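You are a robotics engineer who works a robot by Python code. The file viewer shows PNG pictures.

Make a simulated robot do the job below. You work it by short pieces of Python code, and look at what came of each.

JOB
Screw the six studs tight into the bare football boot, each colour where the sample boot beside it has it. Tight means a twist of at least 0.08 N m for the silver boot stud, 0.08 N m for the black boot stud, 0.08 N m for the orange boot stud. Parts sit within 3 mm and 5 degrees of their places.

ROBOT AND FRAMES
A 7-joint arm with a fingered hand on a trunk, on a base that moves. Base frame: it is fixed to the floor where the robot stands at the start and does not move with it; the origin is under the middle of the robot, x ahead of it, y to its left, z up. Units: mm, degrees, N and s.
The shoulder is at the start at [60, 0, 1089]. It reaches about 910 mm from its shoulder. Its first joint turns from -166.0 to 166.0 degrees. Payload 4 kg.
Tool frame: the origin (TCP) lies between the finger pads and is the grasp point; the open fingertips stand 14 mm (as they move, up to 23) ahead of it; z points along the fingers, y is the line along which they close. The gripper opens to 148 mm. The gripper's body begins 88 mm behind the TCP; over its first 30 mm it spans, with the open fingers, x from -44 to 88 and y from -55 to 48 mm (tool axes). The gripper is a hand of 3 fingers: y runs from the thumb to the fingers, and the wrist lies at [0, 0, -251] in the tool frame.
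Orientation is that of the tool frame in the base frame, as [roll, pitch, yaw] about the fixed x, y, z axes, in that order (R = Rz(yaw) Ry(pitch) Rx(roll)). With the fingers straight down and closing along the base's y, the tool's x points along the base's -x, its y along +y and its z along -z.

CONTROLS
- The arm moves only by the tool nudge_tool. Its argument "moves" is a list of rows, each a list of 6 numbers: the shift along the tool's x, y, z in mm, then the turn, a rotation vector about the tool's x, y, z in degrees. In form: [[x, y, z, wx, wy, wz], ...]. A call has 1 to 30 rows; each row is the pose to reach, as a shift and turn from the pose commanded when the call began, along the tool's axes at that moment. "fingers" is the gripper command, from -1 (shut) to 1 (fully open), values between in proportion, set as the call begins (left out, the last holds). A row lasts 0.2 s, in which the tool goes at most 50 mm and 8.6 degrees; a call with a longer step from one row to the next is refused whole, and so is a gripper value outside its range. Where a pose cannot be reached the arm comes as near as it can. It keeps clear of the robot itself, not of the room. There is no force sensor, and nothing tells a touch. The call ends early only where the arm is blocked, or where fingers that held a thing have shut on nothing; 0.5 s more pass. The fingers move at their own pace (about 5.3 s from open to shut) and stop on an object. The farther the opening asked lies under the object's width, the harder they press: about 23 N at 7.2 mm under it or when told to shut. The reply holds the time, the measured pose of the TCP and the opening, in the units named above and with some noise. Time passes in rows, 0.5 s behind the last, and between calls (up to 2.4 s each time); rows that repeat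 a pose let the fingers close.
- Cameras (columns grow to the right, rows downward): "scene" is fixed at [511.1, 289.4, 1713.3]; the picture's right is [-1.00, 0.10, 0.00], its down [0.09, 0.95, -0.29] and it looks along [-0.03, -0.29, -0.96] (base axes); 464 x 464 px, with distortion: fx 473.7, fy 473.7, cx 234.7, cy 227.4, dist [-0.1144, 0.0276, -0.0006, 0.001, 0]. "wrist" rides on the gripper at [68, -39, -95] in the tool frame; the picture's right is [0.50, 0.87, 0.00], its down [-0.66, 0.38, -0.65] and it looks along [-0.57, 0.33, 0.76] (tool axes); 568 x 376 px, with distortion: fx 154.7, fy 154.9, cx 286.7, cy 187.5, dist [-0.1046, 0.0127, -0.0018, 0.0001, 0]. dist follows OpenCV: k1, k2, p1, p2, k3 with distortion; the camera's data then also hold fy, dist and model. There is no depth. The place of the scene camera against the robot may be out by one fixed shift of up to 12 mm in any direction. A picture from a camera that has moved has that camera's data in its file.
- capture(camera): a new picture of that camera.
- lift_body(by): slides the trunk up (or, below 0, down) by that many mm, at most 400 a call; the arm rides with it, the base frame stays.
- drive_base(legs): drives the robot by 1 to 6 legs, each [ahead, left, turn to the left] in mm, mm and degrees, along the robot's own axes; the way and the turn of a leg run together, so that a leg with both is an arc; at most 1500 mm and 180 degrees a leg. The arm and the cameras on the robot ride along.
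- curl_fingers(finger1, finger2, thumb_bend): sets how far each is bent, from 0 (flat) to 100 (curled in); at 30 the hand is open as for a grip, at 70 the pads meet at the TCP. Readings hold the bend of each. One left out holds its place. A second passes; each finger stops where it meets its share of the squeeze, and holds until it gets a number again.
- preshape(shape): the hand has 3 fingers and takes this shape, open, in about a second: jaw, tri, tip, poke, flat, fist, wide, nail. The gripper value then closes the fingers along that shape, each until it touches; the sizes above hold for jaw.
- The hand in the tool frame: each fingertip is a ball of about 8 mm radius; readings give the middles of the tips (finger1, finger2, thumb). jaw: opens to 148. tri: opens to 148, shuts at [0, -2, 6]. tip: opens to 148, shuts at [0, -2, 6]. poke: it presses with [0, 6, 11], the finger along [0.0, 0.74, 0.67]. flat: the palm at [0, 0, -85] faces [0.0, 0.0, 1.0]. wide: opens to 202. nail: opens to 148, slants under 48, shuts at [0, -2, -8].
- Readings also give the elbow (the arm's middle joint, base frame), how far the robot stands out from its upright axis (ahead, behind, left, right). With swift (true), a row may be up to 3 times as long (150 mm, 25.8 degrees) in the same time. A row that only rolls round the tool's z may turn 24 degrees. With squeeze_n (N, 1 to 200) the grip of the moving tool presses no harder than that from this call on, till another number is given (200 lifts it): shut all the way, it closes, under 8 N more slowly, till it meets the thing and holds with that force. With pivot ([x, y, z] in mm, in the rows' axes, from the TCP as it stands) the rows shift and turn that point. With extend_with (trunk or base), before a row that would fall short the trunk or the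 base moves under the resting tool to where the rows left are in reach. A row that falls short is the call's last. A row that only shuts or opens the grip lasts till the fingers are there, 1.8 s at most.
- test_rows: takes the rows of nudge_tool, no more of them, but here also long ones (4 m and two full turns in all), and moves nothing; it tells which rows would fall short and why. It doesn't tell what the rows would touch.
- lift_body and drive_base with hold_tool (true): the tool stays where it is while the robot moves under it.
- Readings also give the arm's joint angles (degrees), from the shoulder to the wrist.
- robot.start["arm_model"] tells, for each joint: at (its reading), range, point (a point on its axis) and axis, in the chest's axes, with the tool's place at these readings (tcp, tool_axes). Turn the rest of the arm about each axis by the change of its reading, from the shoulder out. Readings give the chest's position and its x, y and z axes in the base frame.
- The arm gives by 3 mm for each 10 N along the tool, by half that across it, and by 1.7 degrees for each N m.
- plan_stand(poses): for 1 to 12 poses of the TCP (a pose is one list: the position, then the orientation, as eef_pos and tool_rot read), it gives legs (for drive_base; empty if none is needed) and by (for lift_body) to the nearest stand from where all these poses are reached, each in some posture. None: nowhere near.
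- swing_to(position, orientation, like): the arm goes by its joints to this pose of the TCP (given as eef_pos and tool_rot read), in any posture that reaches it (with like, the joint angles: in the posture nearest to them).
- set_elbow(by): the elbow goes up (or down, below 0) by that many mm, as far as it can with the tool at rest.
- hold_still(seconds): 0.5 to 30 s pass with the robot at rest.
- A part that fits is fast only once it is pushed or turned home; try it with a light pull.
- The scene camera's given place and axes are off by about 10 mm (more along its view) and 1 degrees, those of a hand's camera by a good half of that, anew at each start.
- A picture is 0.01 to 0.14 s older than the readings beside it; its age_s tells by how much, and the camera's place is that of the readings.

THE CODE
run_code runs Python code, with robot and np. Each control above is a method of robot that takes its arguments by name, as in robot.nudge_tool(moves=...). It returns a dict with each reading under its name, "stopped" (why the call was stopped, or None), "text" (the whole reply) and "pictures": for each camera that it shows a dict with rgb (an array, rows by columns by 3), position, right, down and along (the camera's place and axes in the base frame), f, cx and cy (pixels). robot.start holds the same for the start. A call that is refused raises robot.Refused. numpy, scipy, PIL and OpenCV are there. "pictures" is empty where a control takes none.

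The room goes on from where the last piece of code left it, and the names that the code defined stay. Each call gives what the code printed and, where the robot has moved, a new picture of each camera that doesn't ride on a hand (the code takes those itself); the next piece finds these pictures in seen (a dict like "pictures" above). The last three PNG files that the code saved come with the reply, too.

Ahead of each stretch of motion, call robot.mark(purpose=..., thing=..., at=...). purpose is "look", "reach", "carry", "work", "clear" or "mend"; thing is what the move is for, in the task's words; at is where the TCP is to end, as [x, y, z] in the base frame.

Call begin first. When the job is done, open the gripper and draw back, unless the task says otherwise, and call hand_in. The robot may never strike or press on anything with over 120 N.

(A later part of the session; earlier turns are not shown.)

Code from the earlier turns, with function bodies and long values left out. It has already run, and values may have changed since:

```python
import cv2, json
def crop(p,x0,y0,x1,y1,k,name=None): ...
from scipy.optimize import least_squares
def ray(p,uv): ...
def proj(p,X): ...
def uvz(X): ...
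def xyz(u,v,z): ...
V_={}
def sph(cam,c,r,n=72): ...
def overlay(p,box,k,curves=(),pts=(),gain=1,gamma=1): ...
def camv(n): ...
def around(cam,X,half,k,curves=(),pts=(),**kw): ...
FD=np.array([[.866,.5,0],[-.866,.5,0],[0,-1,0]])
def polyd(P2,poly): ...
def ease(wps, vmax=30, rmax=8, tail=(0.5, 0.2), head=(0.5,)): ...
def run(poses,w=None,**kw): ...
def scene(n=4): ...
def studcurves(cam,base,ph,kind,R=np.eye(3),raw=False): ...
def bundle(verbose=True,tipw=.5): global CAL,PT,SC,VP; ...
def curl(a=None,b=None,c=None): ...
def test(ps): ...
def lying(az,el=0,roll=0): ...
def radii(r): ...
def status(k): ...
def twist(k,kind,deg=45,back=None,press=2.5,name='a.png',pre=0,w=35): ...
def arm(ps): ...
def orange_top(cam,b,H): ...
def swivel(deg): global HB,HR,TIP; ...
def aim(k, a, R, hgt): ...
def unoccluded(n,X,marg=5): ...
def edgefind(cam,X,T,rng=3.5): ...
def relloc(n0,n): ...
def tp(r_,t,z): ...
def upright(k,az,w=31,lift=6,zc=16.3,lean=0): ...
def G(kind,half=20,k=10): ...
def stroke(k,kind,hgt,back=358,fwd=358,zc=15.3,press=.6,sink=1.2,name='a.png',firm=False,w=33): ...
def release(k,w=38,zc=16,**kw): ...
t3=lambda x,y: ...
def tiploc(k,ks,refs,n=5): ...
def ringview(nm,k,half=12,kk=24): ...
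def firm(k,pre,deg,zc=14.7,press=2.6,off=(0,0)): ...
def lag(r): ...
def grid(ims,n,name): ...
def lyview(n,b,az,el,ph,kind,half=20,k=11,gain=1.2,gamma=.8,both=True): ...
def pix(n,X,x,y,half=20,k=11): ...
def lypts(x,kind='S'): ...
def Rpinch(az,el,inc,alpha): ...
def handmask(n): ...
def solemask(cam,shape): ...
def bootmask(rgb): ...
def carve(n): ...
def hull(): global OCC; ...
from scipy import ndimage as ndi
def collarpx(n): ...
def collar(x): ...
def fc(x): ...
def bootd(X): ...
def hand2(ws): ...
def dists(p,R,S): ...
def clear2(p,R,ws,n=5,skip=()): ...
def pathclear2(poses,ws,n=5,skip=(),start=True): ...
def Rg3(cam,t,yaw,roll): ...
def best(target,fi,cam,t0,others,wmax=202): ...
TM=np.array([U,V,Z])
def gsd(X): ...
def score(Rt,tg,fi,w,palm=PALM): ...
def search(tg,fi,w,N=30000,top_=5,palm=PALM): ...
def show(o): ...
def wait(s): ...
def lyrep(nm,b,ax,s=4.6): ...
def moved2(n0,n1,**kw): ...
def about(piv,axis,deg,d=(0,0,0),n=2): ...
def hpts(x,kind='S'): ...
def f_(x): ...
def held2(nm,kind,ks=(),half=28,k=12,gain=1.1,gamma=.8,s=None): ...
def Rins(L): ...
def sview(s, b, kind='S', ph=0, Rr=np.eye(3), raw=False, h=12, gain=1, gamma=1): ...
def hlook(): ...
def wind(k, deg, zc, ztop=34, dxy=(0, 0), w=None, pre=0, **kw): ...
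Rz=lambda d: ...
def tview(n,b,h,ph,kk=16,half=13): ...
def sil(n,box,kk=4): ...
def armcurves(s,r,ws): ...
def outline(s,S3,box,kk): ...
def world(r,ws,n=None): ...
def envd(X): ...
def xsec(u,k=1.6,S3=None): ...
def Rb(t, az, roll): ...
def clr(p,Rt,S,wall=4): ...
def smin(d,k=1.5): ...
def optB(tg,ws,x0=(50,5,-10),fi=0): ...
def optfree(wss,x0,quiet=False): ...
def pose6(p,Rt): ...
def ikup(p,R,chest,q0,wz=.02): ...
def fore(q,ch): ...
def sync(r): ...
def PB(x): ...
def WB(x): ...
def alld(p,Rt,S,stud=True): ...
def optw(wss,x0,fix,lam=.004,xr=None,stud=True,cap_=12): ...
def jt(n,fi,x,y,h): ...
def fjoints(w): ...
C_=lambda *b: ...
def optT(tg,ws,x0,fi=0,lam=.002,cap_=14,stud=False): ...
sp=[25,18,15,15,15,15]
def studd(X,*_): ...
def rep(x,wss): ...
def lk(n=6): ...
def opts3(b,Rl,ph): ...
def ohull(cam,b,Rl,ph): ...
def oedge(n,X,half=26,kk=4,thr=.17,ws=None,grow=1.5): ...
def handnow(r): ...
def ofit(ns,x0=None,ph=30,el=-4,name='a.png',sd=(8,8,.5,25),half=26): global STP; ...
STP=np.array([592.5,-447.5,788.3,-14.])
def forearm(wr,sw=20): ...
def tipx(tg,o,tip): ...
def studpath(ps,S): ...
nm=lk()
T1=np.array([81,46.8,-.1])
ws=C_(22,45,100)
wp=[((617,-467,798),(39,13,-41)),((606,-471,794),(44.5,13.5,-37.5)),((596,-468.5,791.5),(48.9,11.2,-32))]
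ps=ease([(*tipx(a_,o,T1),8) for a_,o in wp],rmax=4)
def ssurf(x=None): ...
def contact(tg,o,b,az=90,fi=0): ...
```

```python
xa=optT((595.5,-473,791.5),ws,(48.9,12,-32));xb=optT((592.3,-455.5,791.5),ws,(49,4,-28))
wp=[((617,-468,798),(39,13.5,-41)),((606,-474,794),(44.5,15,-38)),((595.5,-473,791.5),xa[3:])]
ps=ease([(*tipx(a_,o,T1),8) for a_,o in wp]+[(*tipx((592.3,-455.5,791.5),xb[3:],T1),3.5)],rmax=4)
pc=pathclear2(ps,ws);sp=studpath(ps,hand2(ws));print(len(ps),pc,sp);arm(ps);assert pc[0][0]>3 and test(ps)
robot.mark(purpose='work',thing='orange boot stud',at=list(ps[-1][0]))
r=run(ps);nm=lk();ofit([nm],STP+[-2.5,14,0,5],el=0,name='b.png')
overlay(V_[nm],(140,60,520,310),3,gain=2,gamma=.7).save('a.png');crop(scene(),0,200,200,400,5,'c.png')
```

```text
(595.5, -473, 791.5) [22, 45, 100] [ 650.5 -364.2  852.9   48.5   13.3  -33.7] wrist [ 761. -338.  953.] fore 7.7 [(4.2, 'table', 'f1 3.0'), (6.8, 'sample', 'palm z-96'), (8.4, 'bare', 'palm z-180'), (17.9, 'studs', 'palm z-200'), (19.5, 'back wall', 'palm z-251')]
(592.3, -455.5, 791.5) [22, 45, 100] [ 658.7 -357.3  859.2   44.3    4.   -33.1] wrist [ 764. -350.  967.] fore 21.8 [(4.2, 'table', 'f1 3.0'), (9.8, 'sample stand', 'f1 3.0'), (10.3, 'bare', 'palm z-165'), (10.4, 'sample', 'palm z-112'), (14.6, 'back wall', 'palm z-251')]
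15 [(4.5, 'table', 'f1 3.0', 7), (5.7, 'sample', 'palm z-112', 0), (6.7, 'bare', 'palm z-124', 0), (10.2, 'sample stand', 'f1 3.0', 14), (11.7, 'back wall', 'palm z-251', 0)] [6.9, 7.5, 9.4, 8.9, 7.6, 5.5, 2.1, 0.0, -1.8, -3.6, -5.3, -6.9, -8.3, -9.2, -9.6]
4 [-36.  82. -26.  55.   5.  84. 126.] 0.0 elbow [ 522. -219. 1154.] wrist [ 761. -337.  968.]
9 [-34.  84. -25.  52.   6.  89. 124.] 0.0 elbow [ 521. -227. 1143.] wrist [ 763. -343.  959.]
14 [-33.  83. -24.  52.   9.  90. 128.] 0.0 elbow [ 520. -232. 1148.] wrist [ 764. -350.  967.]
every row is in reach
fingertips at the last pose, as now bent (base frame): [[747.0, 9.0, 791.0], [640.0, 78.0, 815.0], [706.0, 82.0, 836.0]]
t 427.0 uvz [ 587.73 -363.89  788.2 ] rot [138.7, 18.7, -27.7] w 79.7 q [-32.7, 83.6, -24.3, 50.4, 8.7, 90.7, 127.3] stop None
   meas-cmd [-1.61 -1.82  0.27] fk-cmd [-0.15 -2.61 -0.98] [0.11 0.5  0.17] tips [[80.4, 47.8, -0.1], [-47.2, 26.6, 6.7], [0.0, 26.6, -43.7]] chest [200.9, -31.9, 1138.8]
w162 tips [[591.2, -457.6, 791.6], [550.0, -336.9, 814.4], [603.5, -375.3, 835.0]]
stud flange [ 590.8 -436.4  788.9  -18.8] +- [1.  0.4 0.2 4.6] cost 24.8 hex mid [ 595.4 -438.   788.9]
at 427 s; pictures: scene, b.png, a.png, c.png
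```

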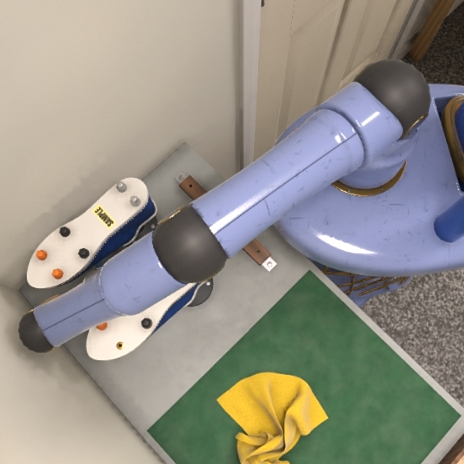

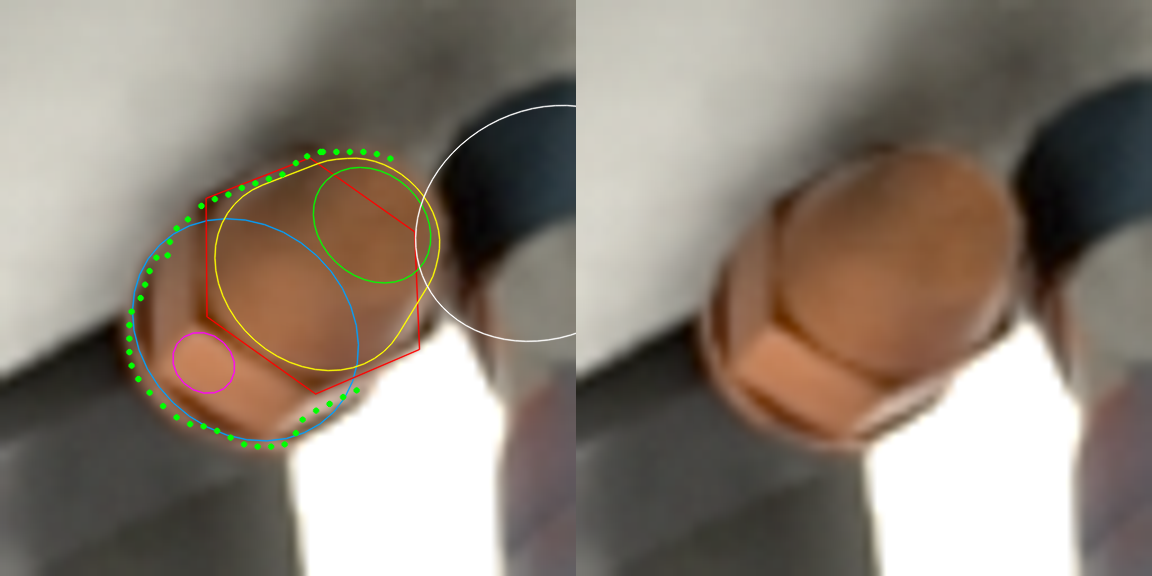

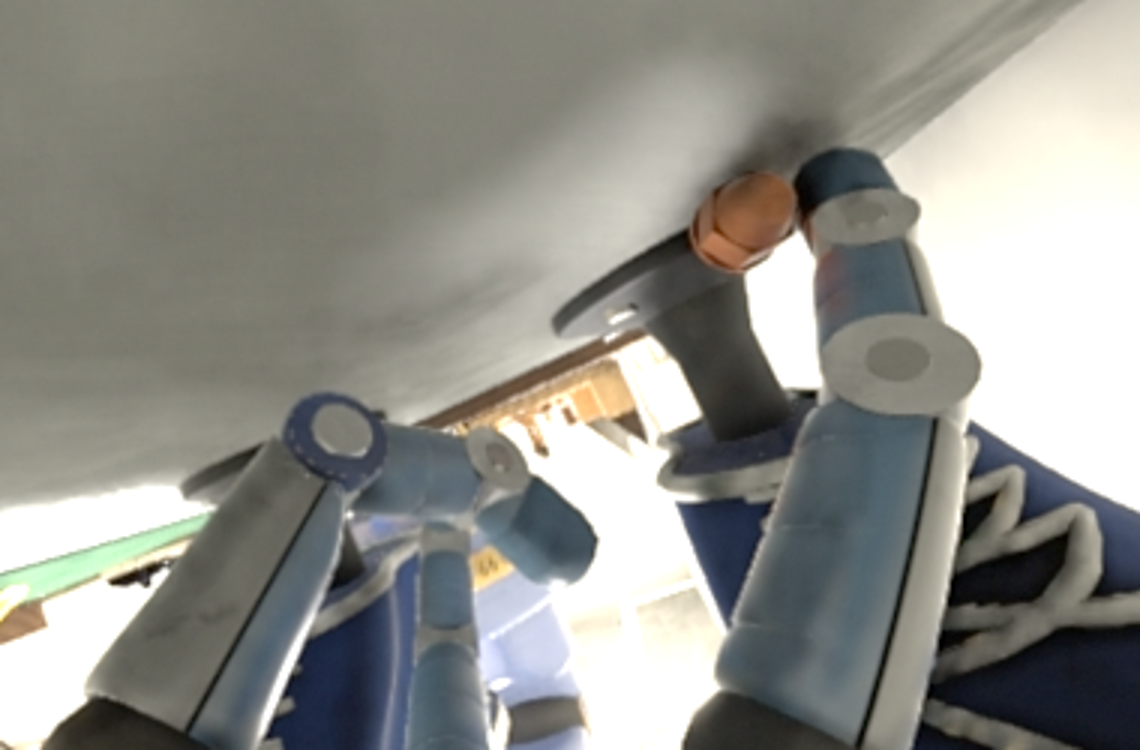

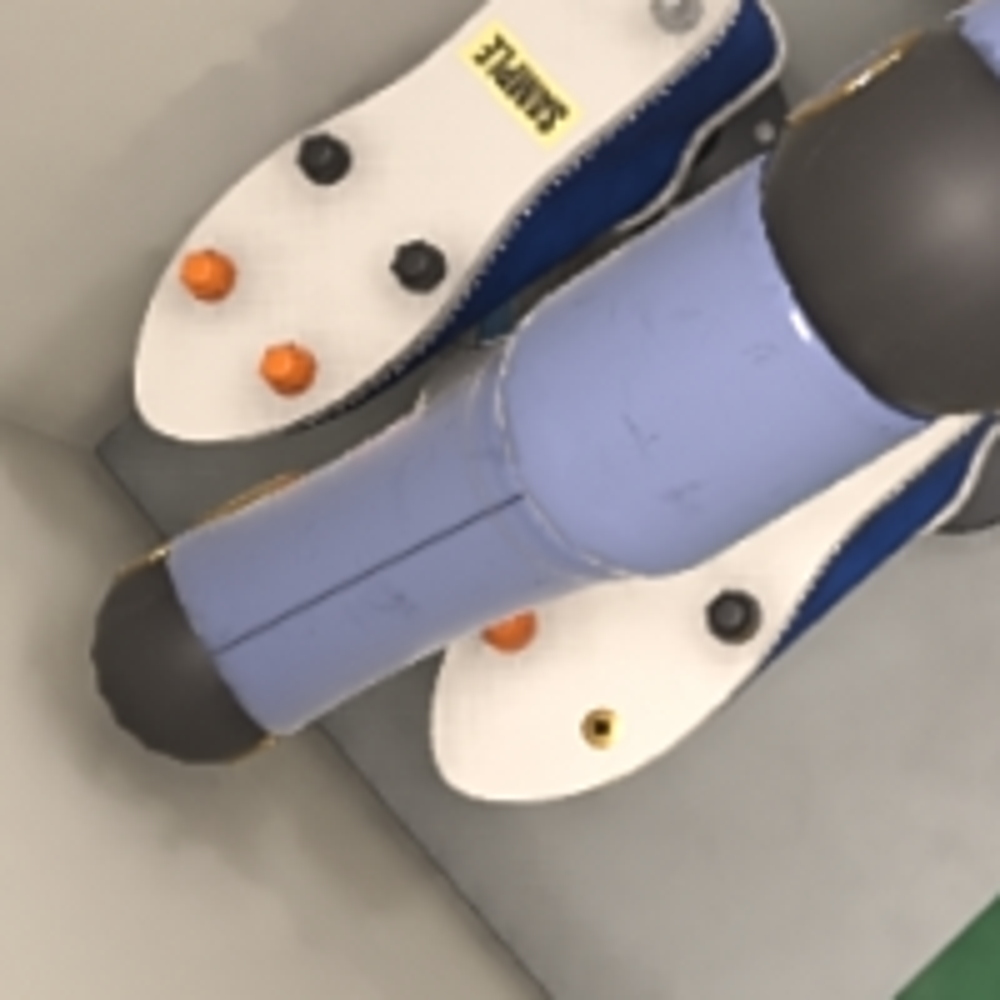

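```python
xb=optT((593,-440,792.8),ws,(46,-5,-23),lam=.05);rep(xb,[C_(bb,45,100) for bb in (22,30,37,44,52)])
ps=ease([(*tipx((593,-440,792.8),xb[3:],T1),4)],rmax=4)
pc=pathclear2(ps,ws);print(len(ps),pc);arm(ps);assert pc[0][0]>3 and test(ps)
robot.mark(purpose='work',thing='orange boot stud',at=list(ps[-1][0]))
r=run(ps);nm=lk();ofit([nm],STP+[0,15,0,5],el=0,name='b.png')
overlay(V_[nm],(140,60,520,310),3,gain=2,gamma=.7).save('a.png')
```

```text
(593, -440, 792.8) [22, 45, 100] [ 661.9 -353.4  872.7   45.    -5.2  -21.7] wrist [ 768. -363.  980.] fore 17.5 [(5.5, 'table', 'f1 3.0'), (6.1, 'bare', 'palm z-112'), (6.8, 'sample', 'palm z-112'), (7.9, 'sample stand', 'f1 3.0'), (10.2, 'back wall', 'palm z-251')]
    tips [[593.0, -440.0, 793.0], [590.0, -432.0, 790.0], [588.0, -417.0, 791.0], [587.0, -401.0, 791.0], [587.0, -387.0, 793.0]] stud -11.5
8 [(4.5, 'table', 'f1 3.0', 0), (5.9, 'bare', 'palm z-112', 7), (6.8, 'sample', 'palm z-112', 7), (8.3, 'sample stand', 'f1 3.0', 5), (9.9, 'back wall', 'palm z-251', 7)]
4 [-31.  82. -22.  50.  10.  93. 125.] 0.0 elbow [ 519. -243. 1151.] wrist [ 767. -359.  977.]
7 [-30.  82. -21.  49.  11.  95. 123.] 0.0 elbow [ 518. -247. 1152.] wrist [ 768. -363.  980.]
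every row is in reach
fingertips at the last pose, as now bent (base frame): [[738.0, 22.0, 792.0], [636.0, 90.0, 833.0], [703.0, 90.0, 847.0]]
t 429.1 uvz [ 593.39 -347.71  802.7 ] rot [142.1, 26.1, -27.4] w 79.3 q [-30.3, 82.3, -21.4, 48.9, 10.8, 94.9, 123.3] stop None
   meas-cmd [ 1.53 -0.78  0.46] fk-cmd [ 0.94 -1.04  0.35] [ 0.01 -0.06  0.27] tips [[80.4, 47.8, -0.1], [-47.2, 26.6, 6.7], [-0.6, 26.9, -43.9]] chest [200.5, -31.9, 1138.9]
w163 tips [[593.6, -440.7, 794.0], [554.6, -323.6, 833.4], [607.2, -365.1, 849.0]]
stud flange [ 599.1 -424.4  789.9   -8.4] +- [1.1 0.3 0.4 2.9] cost 35.3 hex mid [ 603.8 -425.1  789.9]
at 429 s; pictures: scene, b.png, a.png
```

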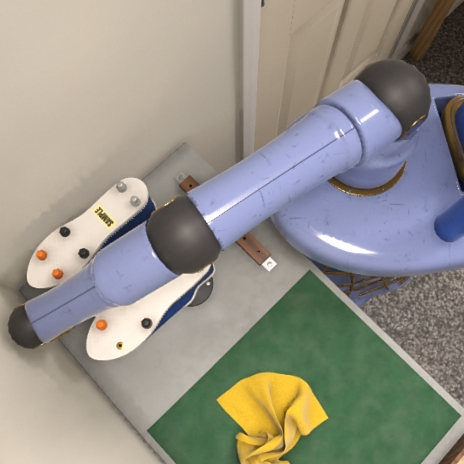

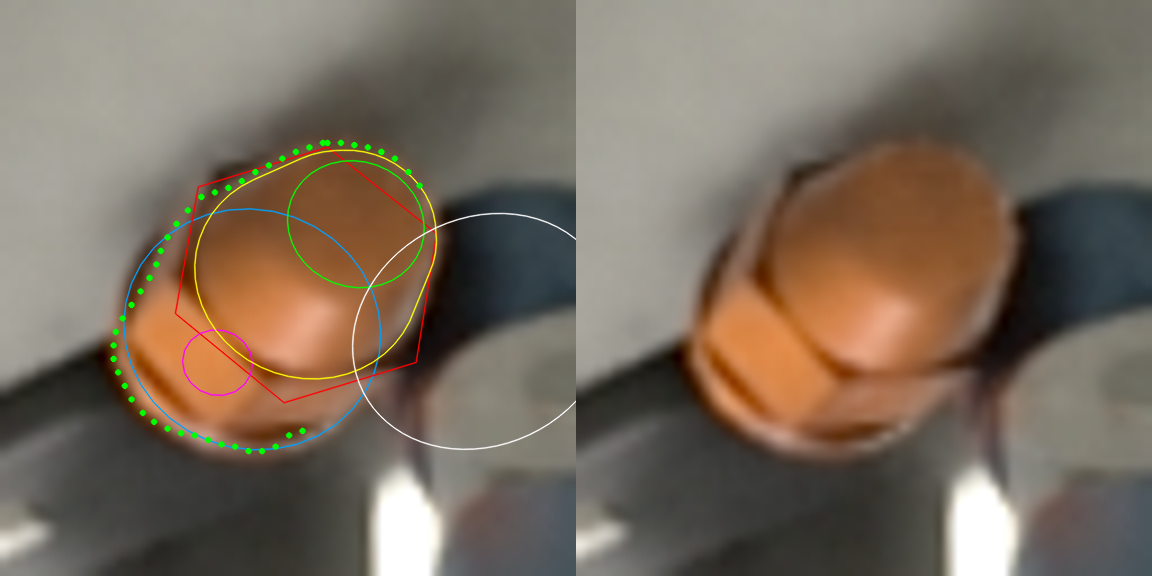

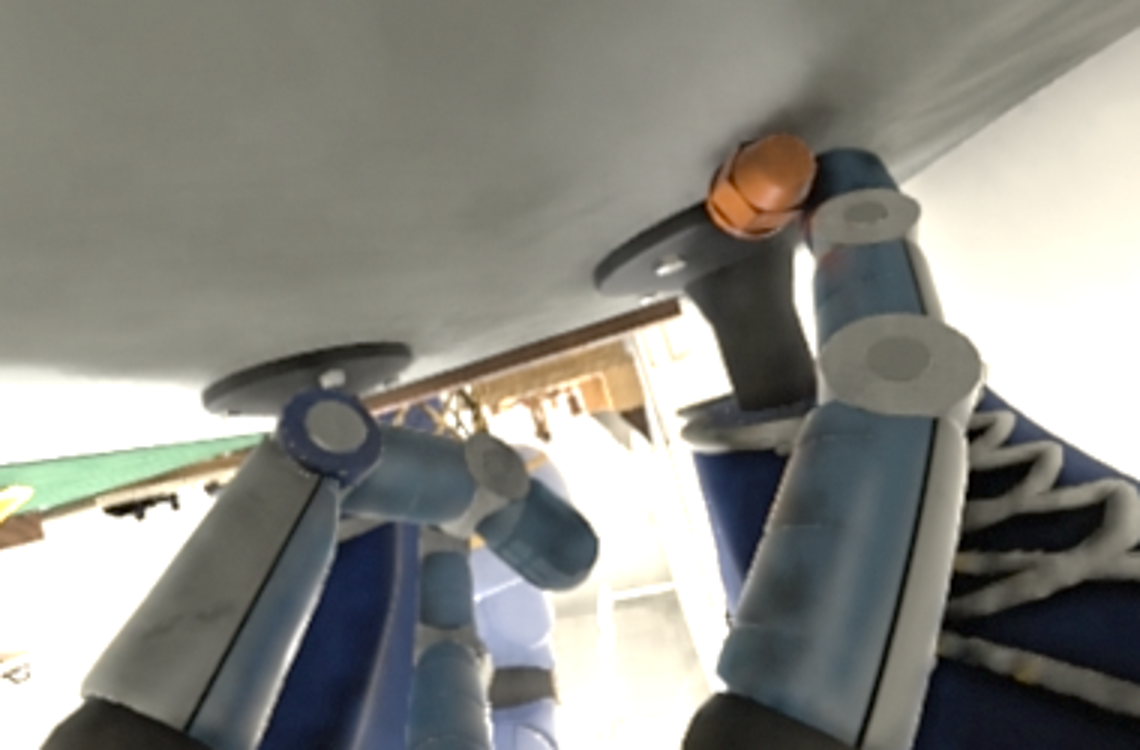

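```python
def oedge(n,X,half=28,kk=4,thr=.17,ws=None,grow=1.2):
    cam=camv(n);c=proj(cam,X)[0].round().astype(int);im=cam['rgb'][c[1]-half:c[1]+half,c[0]-half:c[0]+half].astype(np.float32);im=cv2.resize(im,None,fx=kk,fy=kk,interpolation=cv2.INTER_CUBIC)
    ch=im[...,0]-im[...,1]*1.03;m=(ch/(im.sum(2)+15)>.085);lab,_=ndi.label(m);sz=np.bincount(lab.ravel());sz[0]=0;m=ndi.binary_opening(ndi.binary_fill_holes(lab==sz.argmax()),cv2.getStructuringElement(cv2.MORPH_ELLIPSE,(25,25)))
    core=ndi.binary_erosion(m,iterations=2*kk);lev=ndi.gaussian_filter(ch*core,1.5*kk)/np.maximum(ndi.gaussian_filter(core*1.,1.5*kk),1e-9)
    m=(ch>.42*lev)&ndi.binary_dilation(m,iterations=2*kk)&(lev>0)|core
    ct=max(cv2.findContours(m.astype(np.uint8),cv2.RETR_EXTERNAL,cv2.CHAIN_APPROX_NONE)[0],key=len)[::3,0];q=(ct+.5)/kk-.5+c-half
    a,R=VP[n];S=handnow(V_[n]['r'])[:57];o=cam['position'];D=np.array([ray(cam,t)[1] for t in q]);Cn=a+S[:,:3]@R.T-o;fr=np.linalg.norm(Cn,axis=1)<np.linalg.norm(X-o)-3
    keep=(np.linalg.norm(np.cross(D[:,None],Cn[None,fr]),axis=2)-S[fr,3]).min(1)>grow
    return q[keep]
ofit(['w159'],[592,-447.5,788.5,-14],el=0);ofit(['w162'],[591,-436,788.5,-14],el=0);
for ph in (20,40):ofit(['w163'],[597,-424,788.5,-14],el=0,ph=ph,name='a.png' if ph==20 else 'b.png')
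print([uvz(camv(n)['position']) for n in('w159','w162','w163')])
```

```text
stud flange [ 598.3 -445.3  790.5   -9.4] +- [1.3 0.4 0.4 2.8] cost 10.3 hex mid [ 603.  -446.1  790.5]
stud flange [ 595.3 -434.7  789.6  -19.5] +- [0.8 0.3 0.2 3.5] cost 19.5 hex mid [ 599.8 -436.3  789.6]
stud flange [ 601.9 -422.9  790.6  -10. ] +- [0.8 0.3 0.2 2.5] cost 21.2 hex mid [ 606.6 -423.7  790.6]
stud flange [ 601.3 -422.8  790.4  -12. ] +- [0.8 0.3 0.3 2.4] cost 18.7 hex mid [ 606.  -423.8  790.4]
[array([ 728.21, -393.63,  833.53]), array([ 702.  , -396.91,  807.98]), array([ 705.49, -384.81,  818.37])]
at 429 s; pictures: a.png, b.png
```

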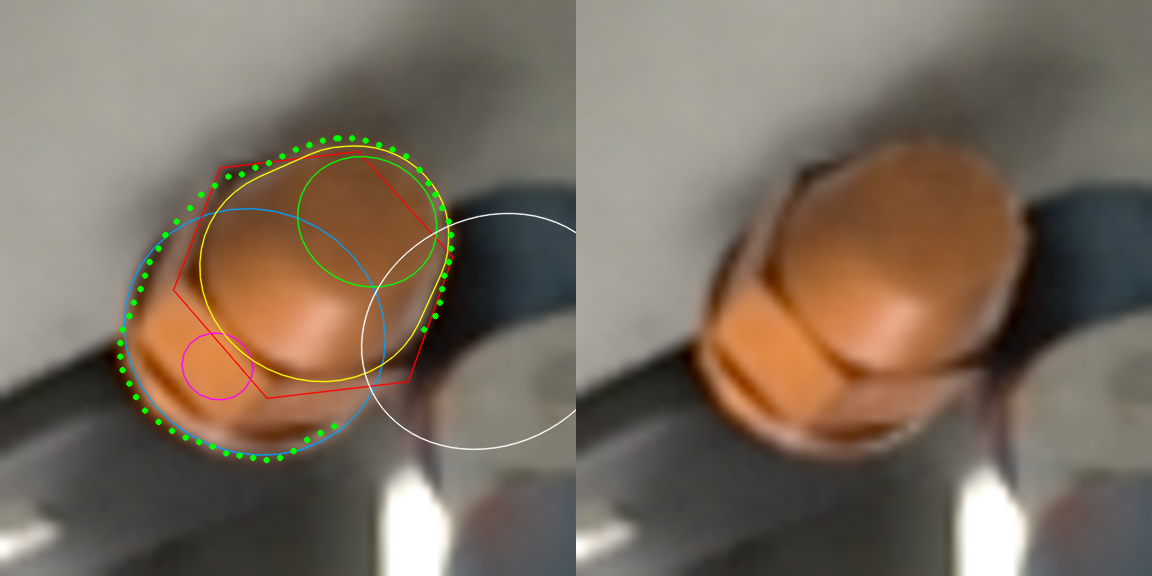

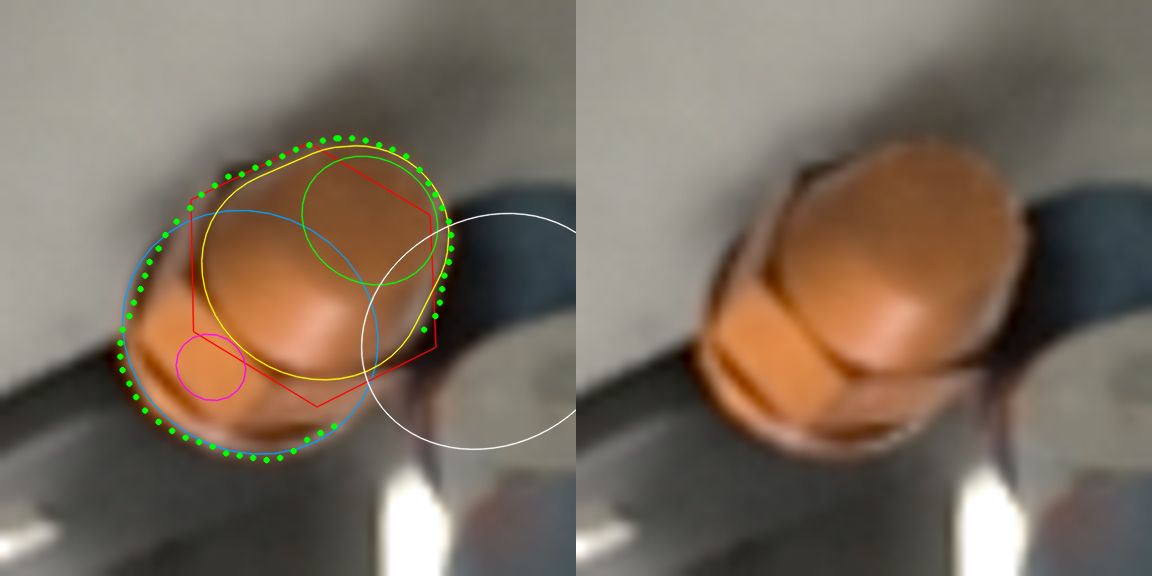

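```python
def ofit(ns,x0=None,ph=30,el=0,name='b.png',z0=788.5,half=28,sz=.35):
    global STP
    x0=np.array(STP if x0 is None else x0,float);E={n:oedge(n,xyz(*x0[:3])+6*lying(x0[3])[:,2],half) for n in ns}
    def f(x): return np.r_[np.concatenate([(polyd(E[n],ohull(camv(n),xyz(*x[:3]),lying(x[3],el),ph))-x[4])/.5*min(1,(30/len(E[n]))**.5) for n in ns]),(x-[x0[0],x0[1],z0,x0[3],.55])/(12,12,sz,40,.1)]
    s=min((least_squares(f,np.r_[x0+[0,0,0,d],.55],loss='soft_l1') for d in(0,-25,25)),key=lambda s:s.cost);x=s.x;STP=x[:4].copy();C=np.sqrt(np.diag(np.linalg.inv(s.jac.T@s.jac)))
    print('stud flange',x.round(1),'+-',C.round(1),'cost',round(s.cost,1),'hex mid',(x[:3]+4.8*uvz(lying(x[3])[:,2])).round(1));ims=[]
    for n in ns:
        b=xyz(*x[:3]);Rl=lying(x[3],el);cam=camv(n);a,R=VP[n];cs=studcurves(cam,b,ph,'O',Rl,raw=True)+[(proj(cam,sph(cam,a+R@np.array(t),8)),(255,255,255)) for t in V_[n]['r']['fingertips']]
        ims+=[around(cam,b+6*Rl[:,2],32,9,cs,E[n][::3],gain=2.2,gamma=.7),around(cam,b+6*Rl[:,2],32,9,gain=2.2,gamma=.7)]
    grid(ims,2,name);return x
ofit(['w158'],[592,-447.5,788.5,-14]);ofit(['w159'],[592,-447.5,788.5,-14]);ofit(['w162'],[591,-436,788.5,-14]);ofit(['w163'],[597,-424,788.5,-14],ph=18,z0=789.2)
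STP[2]=788.4
for u_ in (597,599,601,603):
    for b in (22,37,48):contact((u_,-445,791),(42,-4,-22),b)
xb=optT((601.5,-445,793),ws,(42,-5,-22),lam=.05);rep(xb,[C_(bb,45,100) for bb in (22,30,37,44,52)])
```

```text
stud flange [ 590.8 -449.3  788.6  -13.8    0.5] +- [0.8 0.8 0.1 3.6 0.1] cost 14.3 hex mid [ 595.4 -450.4  788.6]
stud flange [ 593.  -447.6  788.6   -9.     0.6] +- [1.  0.4 0.3 2.6 0.1] cost 7.1 hex mid [ 597.7 -448.3  788.6]
stud flange [ 591.9 -436.   789.   -20.     0.5] +- [1.1 0.4 0.2 3.8 0.1] cost 20.8 hex mid [ 596.4 -437.6  789. ]
stud flange [ 598.2 -424.2  789.6  -11.6    0.6] +- [1.  0.3 0.3 2.5 0.1] cost 20.3 hex mid [ 602.9 -425.1  789.6]
(597, -445, 791) touch after 1.6 stud pt [-4.4  7.6  8.6] link 14.4 normal [ 0.08  0.8  -0.59] az to CoM 111
(597, -445, 791) touch after 4.1 stud pt [-8.8  0.   2. ] link 0.0 normal [ 0.17  0.93 -0.32] az to CoM 55
(597, -445, 791) touch after 4.1 stud pt [-8.8  0.   2. ] link 0.0 normal [ 0.17  0.93 -0.32] az to CoM 55
(599, -445, 791) touch after 1.6 stud pt [-4.4  7.6  8.6] link 13.3 normal [-0.09  0.86 -0.5 ] az to CoM 111
(599, -445, 791) touch after 3.7 stud pt [-8.8  0.   4. ] link 0.0 normal [ 0.17  0.93 -0.32] az to CoM 67
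(599, -445, 791) touch after 3.7 stud pt [-8.8  0.   4. ] link 0.0 normal [ 0.17  0.93 -0.32] az to CoM 67
(601, -445, 791) touch after 1.9 stud pt [-5.9  5.1  8.6] link 9.4 normal [-0.1   0.87 -0.49] az to CoM 104
(601, -445, 791) touch after 3.3 stud pt [-8.8  0.   6.1] link 0.0 normal [ 0.17  0.93 -0.32] az to CoM 80
(601, -445, 791) touch after 3.3 stud pt [-8.8  0.   6.1] link 0.0 normal [ 0.17  0.93 -0.32] az to CoM 80
(603, -445, 791) touch after 2.2 stud pt [-7.4  2.5  8.6] link 5.6 normal [-0.12  0.87 -0.48] az to CoM 99
(603, -445, 791) touch after 2.8 stud pt [-8.8  0.   8.1] link 0.0 normal [ 0.17  0.94 -0.31] az to CoM 93
(603, -445, 791) touch after 2.8 stud pt [-8.8  0.   8.1] link 0.0 normal [ 0.17  0.94 -0.31] az to CoM 93
(601.5, -445, 793) [22, 45, 100] [ 665.4 -354.1  872.3   41.9   -2.1  -25.2] wrist [ 766. -358.  985.] fore 19.6 [(5.7, 'table', 'f1 3.0'), (7.0, 'sample', 'palm z-112'), (7.4, 'bare', 'palm z-112'), (11.4, 'back wall', 'palm z-251'), (16.5, 'sample stand', 'f1 3.0')]
    tips [[602.0, -445.0, 793.0], [598.0, -437.0, 790.0], [597.0, -422.0, 789.0], [595.0, -406.0, 789.0], [595.0, -392.0, 790.0]] stud -10.0
at 429 s; pictures: b.png
```

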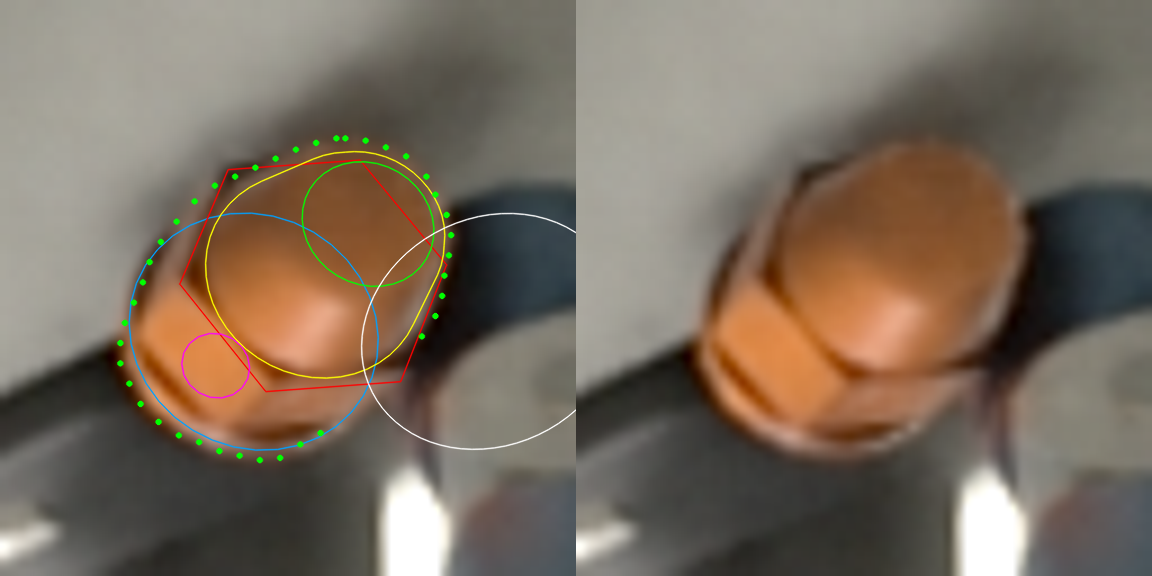

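```python
xb=optT((607,-446,794.3),ws,(39.5,-2,-24),lam=.05);rep(xb,[C_(bb,45,100) for bb in (22,30,37,44,52)])
ps=ease([(*tipx((598,-446,794),(43.5,-2.5,-24),T1),6),(*tipx((607,-446,794.3),xb[3:],T1),6)],rmax=4,tail=(.4,))
pc=pathclear2(ps,ws);print(len(ps),pc,studpath(ps,hand2(ws)));assert pc[0][0]>3 and test(ps)
robot.mark(purpose='work',thing='orange boot stud',at=list(ps[-1][0]))
r=run(ps);nm=lk();ofit([nm],name='a.png')
r=curl(39,None,None);r=wait(.5);nm=lk();ofit([nm],STP+[0,20,0,5])
```

```text
(607, -446, 794.3) [22, 45, 100] [ 668.8 -353.8  873.8   39.9   -1.1  -27. ] wrist [ 766. -356.  990.] fore 20.1 [(7.0, 'table', 'f1 3.0'), (7.2, 'sample', 'palm z-112'), (7.3, 'bare', 'palm z-112'), (11.3, 'back wall', 'palm z-251'), (20.2, 'studs', 'palm z-165')]
    tips [[607.0, -446.0, 794.0], [604.0, -438.0, 791.0], [602.0, -423.0, 790.0], [601.0, -407.0, 789.0], [601.0, -393.0, 790.0]] stud -12.1
4 [(5.3, 'sample', 'palm z-112', 1), (6.0, 'table', 'f1 3.0', 0), (6.2, 'bare', 'palm z-112', 0), (9.1, 'sample stand', 'f1 3.0', 0), (10.0, 'back wall', 'palm z-251', 0)] [-0.1, 2.4, 3.3, 3.8]
every row is in reach
fingertips at the last pose, as now bent (base frame): [[753.0, 26.0, 794.0], [646.0, 93.0, 823.0], [711.0, 93.0, 845.0]]
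t 430.4 uvz [ 604.63 -353.16  796.9 ] rot [145.1, 20.5, -26.3] w 79.4 q [-31.9, 79.9, -22.4, 53.0, 11.0, 88.1, 125.3] stop None
   meas-cmd [-0.34 -0.64 -0.47] fk-cmd [-0.41 -0.82 -0.64] [-0.    0.03 -0.05] tips [[80.4, 47.8, -0.1], [-47.2, 26.6, 6.7], [-0.6, 26.9, -43.9]] chest [200.8, -31.8, 1138.9]
w164 tips [[605.3, -446.3, 794.5], [563.6, -326.9, 822.5], [614.6, -367.2, 845.2]]
stud flange [ 594.7 -426.1  789.2  -12.     0.6] +- [1.4 0.4 0.4 2.6 0.1] cost 24.1 hex mid [ 599.4 -427.1  789.2]
t 431.7 uvz [ 604.9  -352.99  796.9 ] rot [145.1, 20.5, -26.3] w 68.6 q [-31.9, 79.9, -22.4, 52.8, 11.0, 88.2, 125.3] stop None
   tips [[66.8, 37.5, 5.9], [-47.2, 26.6, 6.7], [0.4, 26.9, -42.4]] r [76.6, 54.2, 26.9] [33.0, 45.0, 100.0]
t 432.4 uvz [ 604.9  -352.99  796.9 ] rot [145.1, 20.5, -26.3] w 65.3 q [-31.9, 79.9, -22.4, 52.8, 11.0, 88.2, 125.3] stop None
   tips [[60.5, 36.1, 6.2], [-47.2, 26.6, 6.7], [0.1, 25.9, -44.9]] [36.0, 45.0, 100.0]
w165 tips [[601.7, -423.1, 790.6], [564.3, -326.9, 822.7], [616.8, -367.2, 845.4]]
stud flange [ 600.1 -399.8  789.2  -13.1    0.6] +- [1.5 0.3 0.5 2.8 0.1] cost 24.4 hex mid [ 604.8 -400.9  789.2]
at 433 s; pictures: scene, a.png, b.png
```

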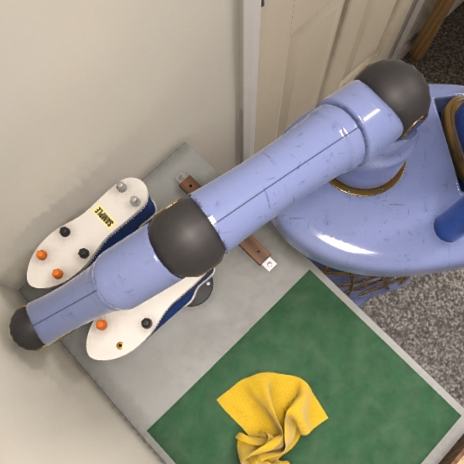

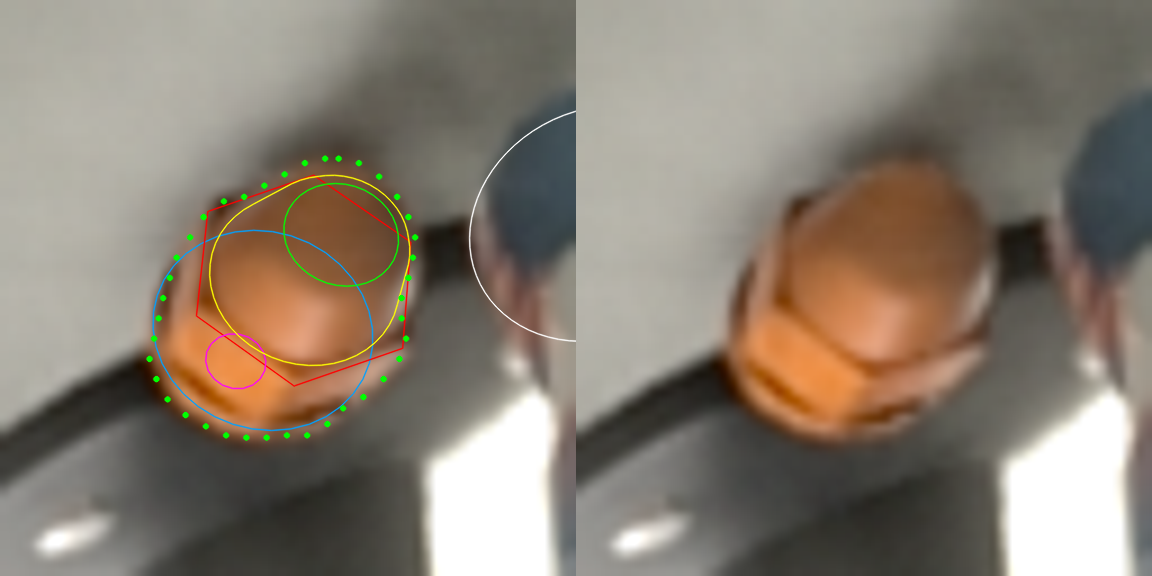

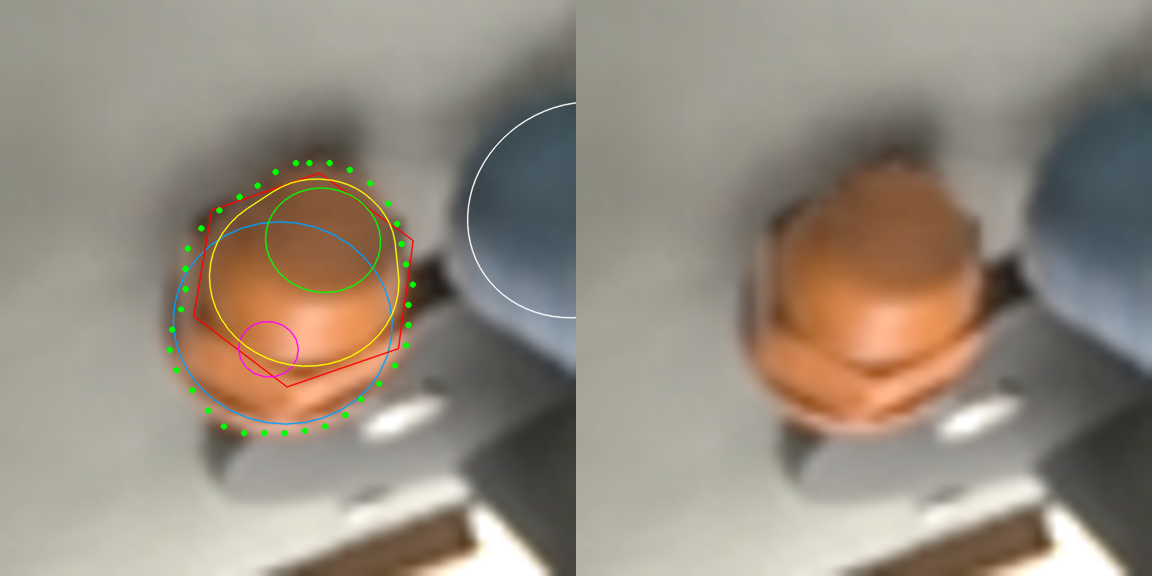

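```python
PC=np.r_[(FD[0]+FD[2])[:2]*17.6/2,6.]
wsP=C_(65,45,65)
def pinchpose(u,v,az,t,roll=0,z=789.5): return tipx((u,v,z),(t,az,roll),PC)
for u_,v_,az in ((613.7,-353.4,-11),(615.5,-344.8,-11),(606,-353.4,0),(600,-358,5),(596,-362,8)):
    for t in (30,35,40,44):
        p_,R_=pinchpose(u_,v_,az,t);print(u_,v_,az,t,uvz(p_-100*R_[:,2]).round(),[c for c in clear2(p_,R_,wsP,5) if c[1]!='table'][:3])
```

```text
613.7 -353.4 -11 30 [ 658. -362.  886.] [(-6.5, 'sample', 'palm z-112'), (4.2, 'bare', 'palm z-112'), (8.0, 'studs', 'palm z-180')]
613.7 -353.4 -11 35 [ 666. -364.  881.] [(-7.3, 'sample', 'palm z-112'), (6.1, 'studs', 'palm z-165'), (7.2, 'bare', 'palm z-112')]
613.7 -353.4 -11 40 [ 674. -365.  876.] [(-6.9, 'sample', 'palm z-112'), (7.3, 'back wall', 'palm z-251'), (9.2, 'studs', 'palm z-165')]
613.7 -353.4 -11 44 [ 680. -366.  872.] [(-4.9, 'back wall', 'palm z-251'), (-4.7, 'sample', 'palm z-112'), (12.6, 'studs', 'palm z-165')]
615.5 -344.8 -11 30 [ 660. -353.  886.] [(-1.8, 'bare', 'palm z-112'), (1.5, 'sample', 'palm z-112'), (16.2, 'studs', 'palm z-180')]
615.5 -344.8 -11 35 [ 668. -355.  881.] [(0.9, 'sample', 'palm z-112'), (1.2, 'bare', 'palm z-124'), (14.9, 'studs', 'palm z-165')]
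615.5 -344.8 -11 40 [ 676. -357.  876.] [(1.3, 'sample', 'palm z-112'), (5.7, 'back wall', 'palm z-251'), (6.1, 'bare', 'palm z-124')]
615.5 -344.8 -11 44 [ 682. -358.  872.] [(-6.5, 'back wall', 'palm z-251'), (2.7, 'sample', 'palm z-112'), (10.8, 'bare', 'palm z-104')]
606 -353.4 0 30 [ 651. -353.  886.] [(-0.9, 'bare', 'palm z-124'), (0.7, 'sample', 'palm z-112'), (14.0, 'studs', 'palm z-124')]
606 -353.4 0 35 [ 660. -353.  881.] [(-1.1, 'bare', 'palm z-124'), (0.7, 'sample', 'palm z-112'), (16.0, 'studs', 'palm z-165')]
606 -353.4 0 40 [ 667. -353.  876.] [(1.9, 'bare', 'palm z-124'), (2.0, 'sample', 'palm z-112'), (12.5, 'back wall', 'palm z-251')]
606 -353.4 0 44 [ 673. -353.  872.] [(0.1, 'back wall', 'palm z-251'), (4.8, 'sample', 'palm z-112'), (5.0, 'bare', 'palm z-112')]
600 -358 5 30 [ 645. -354.  886.] [(-0.3, 'sample', 'palm z-112'), (0.9, 'bare', 'palm z-124'), (13.5, 'studs', 'palm z-124')]
600 -358 5 35 [ 653. -353.  881.] [(-0.2, 'bare', 'palm z-124'), (0.5, 'sample', 'palm z-112'), (12.0, 'studs', 'palm z-180')]
600 -358 5 40 [ 661. -353.  876.] [(1.2, 'bare', 'palm z-124'), (1.8, 'sample', 'palm z-112'), (12.3, 'studs', 'palm z-165')]
600 -358 5 44 [ 667. -352.  872.] [(3.2, 'bare', 'palm z-112'), (5.0, 'sample', 'palm z-112'), (7.2, 'back wall', 'palm z-251')]
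596 -362 8 30 [ 641. -356.  886.] [(-2.0, 'sample', 'palm z-112'), (2.2, 'bare', 'palm z-124'), (14.8, 'studs', 'palm z-124')]
596 -362 8 35 [ 649. -355.  881.] [(-0.6, 'sample', 'palm z-112'), (1.2, 'bare', 'palm z-124'), (11.4, 'studs', 'palm z-180')]
596 -362 8 40 [ 657. -353.  876.] [(0.8, 'sample', 'palm z-112'), (1.1, 'bare', 'palm z-165'), (10.3, 'studs', 'palm z-180')]
596 -362 8 44 [ 663. -353.  872.] [(2.5, 'bare', 'palm z-150'), (4.0, 'sample', 'palm z-112'), (12.5, 'back wall', 'palm z-251')]
at 433 s; pictures: none, as the robot has not moved
```

```python
T1=np.array([61,35.3,6.2]);ws=C_(37,45,100)
xa=optT((613,-420.5,790.8),ws,(37,0,-27),lam=.05);xb=optT((610.5,-411,790.8),ws,(38,-4,-26),lam=.05)
ps=ease([(*tipx((613,-420.5,790.8),xa[3:],T1),6),(*tipx((610.5,-411,790.8),xb[3:],T1),3)],rmax=4,tail=(.4,))
pc=pathclear2(ps,ws);print(len(ps),pc,studpath(ps,hand2(ws)));assert pc[0][0]>2.5 and test(ps)
robot.mark(purpose='work',thing='orange boot stud',at=list(ps[-1][0]))
r=run(ps);nm=lk();ofit([nm],STP+[0,2,0,15]);overlay(V_[nm],(140,60,520,310),3,gain=2,gamma=.7).save('a.png')
```

```text
(613, -420.5, 790.8) [37, 45, 100] [ 677.  -353.2  877.9   36.1   -2.9  -28.1] wrist [ 766. -358. 1000.] fore 19.9 [(3.5, 'table', 'f1 3.0'), (5.4, 'bare', 'palm z-124'), (6.4, 'sample', 'palm z-112'), (9.8, 'back wall', 'palm z-251'), (20.5, 'studs', 'palm z-150')]
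(610.5, -411, 790.8) [37, 45, 100] [ 677.3 -347.1  878.4   38.9   -5.5  -23.4] wrist [ 772. -356.  996.] fore 14.3 [(0.1, 'bare', 'f2 2.3'), (3.5, 'table', 'f1 3.0'), (4.8, 'back wall', 'palm z-251'), (12.2, 'sample', 'palm z-112'), (16.7, 'studs', 'palm z-150')]
7 [(0.2, 'bare', 'f2 2.3', 6), (3.1, 'table', 'f1 3.0', 0), (4.6, 'back wall', 'palm z-251', 6), (6.6, 'sample', 'palm z-112', 2), (16.7, 'studs', 'palm z-150', 6)] [3.5, 3.3, 3.0, 0.3, -2.4, -5.2, -6.3]
Traceback (most recent call last):
  File "code244", line 4, in <module>
    pc=pathclear2(ps,ws);print(len(ps),pc,studpath(ps,hand2(ws)));assert pc[0][0]>2.5 and test(ps)
                                                                         ^^^^^^^^^^^^^^^^^^^^^^^^^
AssertionError
at 433 s; pictures: none, as the robot has not moved
```

```python
ps=ease([(*tipx((613,-420.3,791.2),xa[3:],T1),6)],rmax=4,tail=(.4,))
pc=pathclear2(ps,ws);print(len(ps),pc,studpath(ps,hand2(ws)));assert pc[0][0]>2.5 and test(ps)
robot.mark(purpose='work',thing='orange boot stud',at=list(ps[-1][0]))
r=run(ps);nm=lk();ofit([nm],name='a.png')
r=curl(43.5,None,None);nm=lk();ofit([nm],STP+[0,2,0,15])
```

```text
4 [(3.1, 'table', 'f1 3.0', 0), (5.0, 'bare', 'palm z-124', 3), (6.2, 'sample', 'palm z-112', 3), (9.6, 'back wall', 'palm z-251', 3), (18.2, 'sample stand', 'f1 3.0', 0)] [3.5, 3.2, 3.3, 3.3]
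every row is in reach
fingertips at the last pose, as now bent (base frame): [[740.0, 53.0, 791.0], [653.0, 105.0, 820.0], [717.0, 102.0, 846.0]]
t 434.2 uvz [ 617.87 -351.27  796.8 ] rot [148.2, 18.2, -28.0] w 58.1 q [-31.8, 78.4, -22.3, 53.7, 12.9, 85.7, 127.6] stop None
   meas-cmd [-0.52 -1.22 -0.76] fk-cmd [ 0.45 -0.46  1.36] [ 0.    0.07 -0.16] tips [[57.2, 33.2, 6.2], [-47.2, 26.6, 6.7], [0.5, 28.4, -39.9]] chest [200.9, -31.9, 1138.9]
w166 tips [[613.0, -416.5, 792.0], [577.6, -322.4, 820.9], [622.0, -366.3, 844.5]]
stud flange [ 600.1 -398.4  788.6  -13.4    0.6] +- [0.9 0.2 0.3 2.5 0.1] cost 16.1 hex mid [ 604.8 -399.5  788.6]
t 435.5 uvz [ 618.12 -350.95  796.5 ] rot [148.2, 18.2, -28.0] w 52.3 q [-31.8, 78.5, -22.2, 53.5, 12.9, 85.7, 127.6] stop None
   tips [[50.5, 28.9, 5.9], [-46.0, 26.8, 6.9], [0.2, 27.7, -37.9]] r [58.2, 53.2, 27.7] [43.0, 45.0, 100.0]
w167 tips [[614.4, -408.1, 791.7], [578.4, -323.1, 820.0], [621.8, -365.1, 842.2]]
stud flange [ 604.6 -384.9  788.4  -18.3    0.5] +- [0.9 0.2 0.3 2.4 0.1] cost 20.2 hex mid [ 609.1 -386.5  788.4]
at 436 s; pictures: scene, a.png, b.png
```

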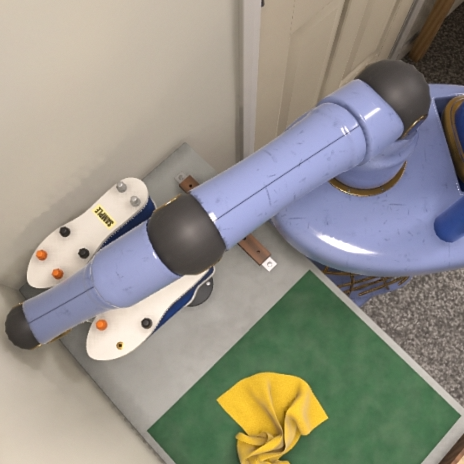

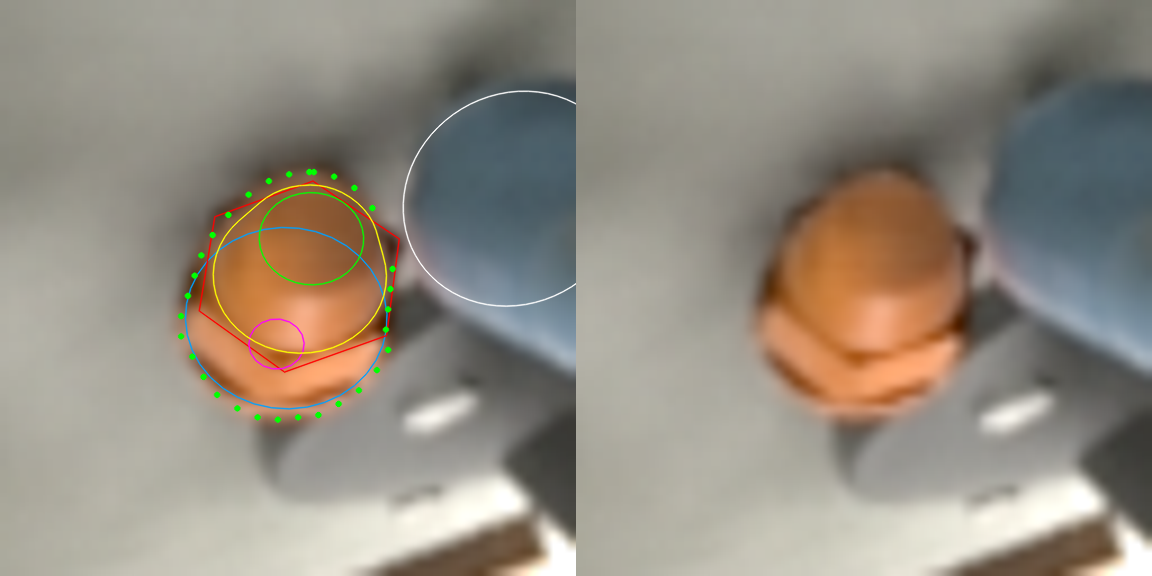

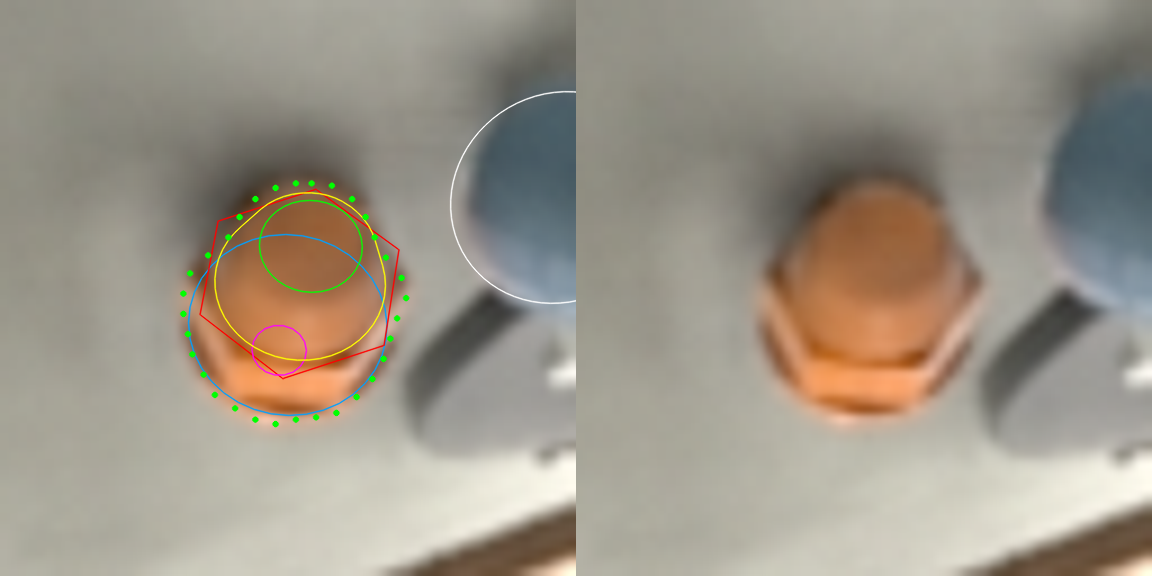

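```python
nm=lk(10);ofit([nm],ph=5);overlay(V_[nm],(140,60,520,310),3,gain=2,gamma=.7).save('a.png')
print(robot.capture(camera='wrist')['text'][:300])
```

```text
w168 tips [[614.4, -408.1, 791.7], [578.4, -323.1, 820.0], [621.8, -365.1, 842.2]]
stud flange [ 604.2 -384.7  788.3  -19.6    0.5] +- [1.  0.2 0.4 2.2 0.1] cost 9.5 hex mid [ 608.7 -386.4  788.3]
taken
at 436 s; pictures: b.png, a.png
```

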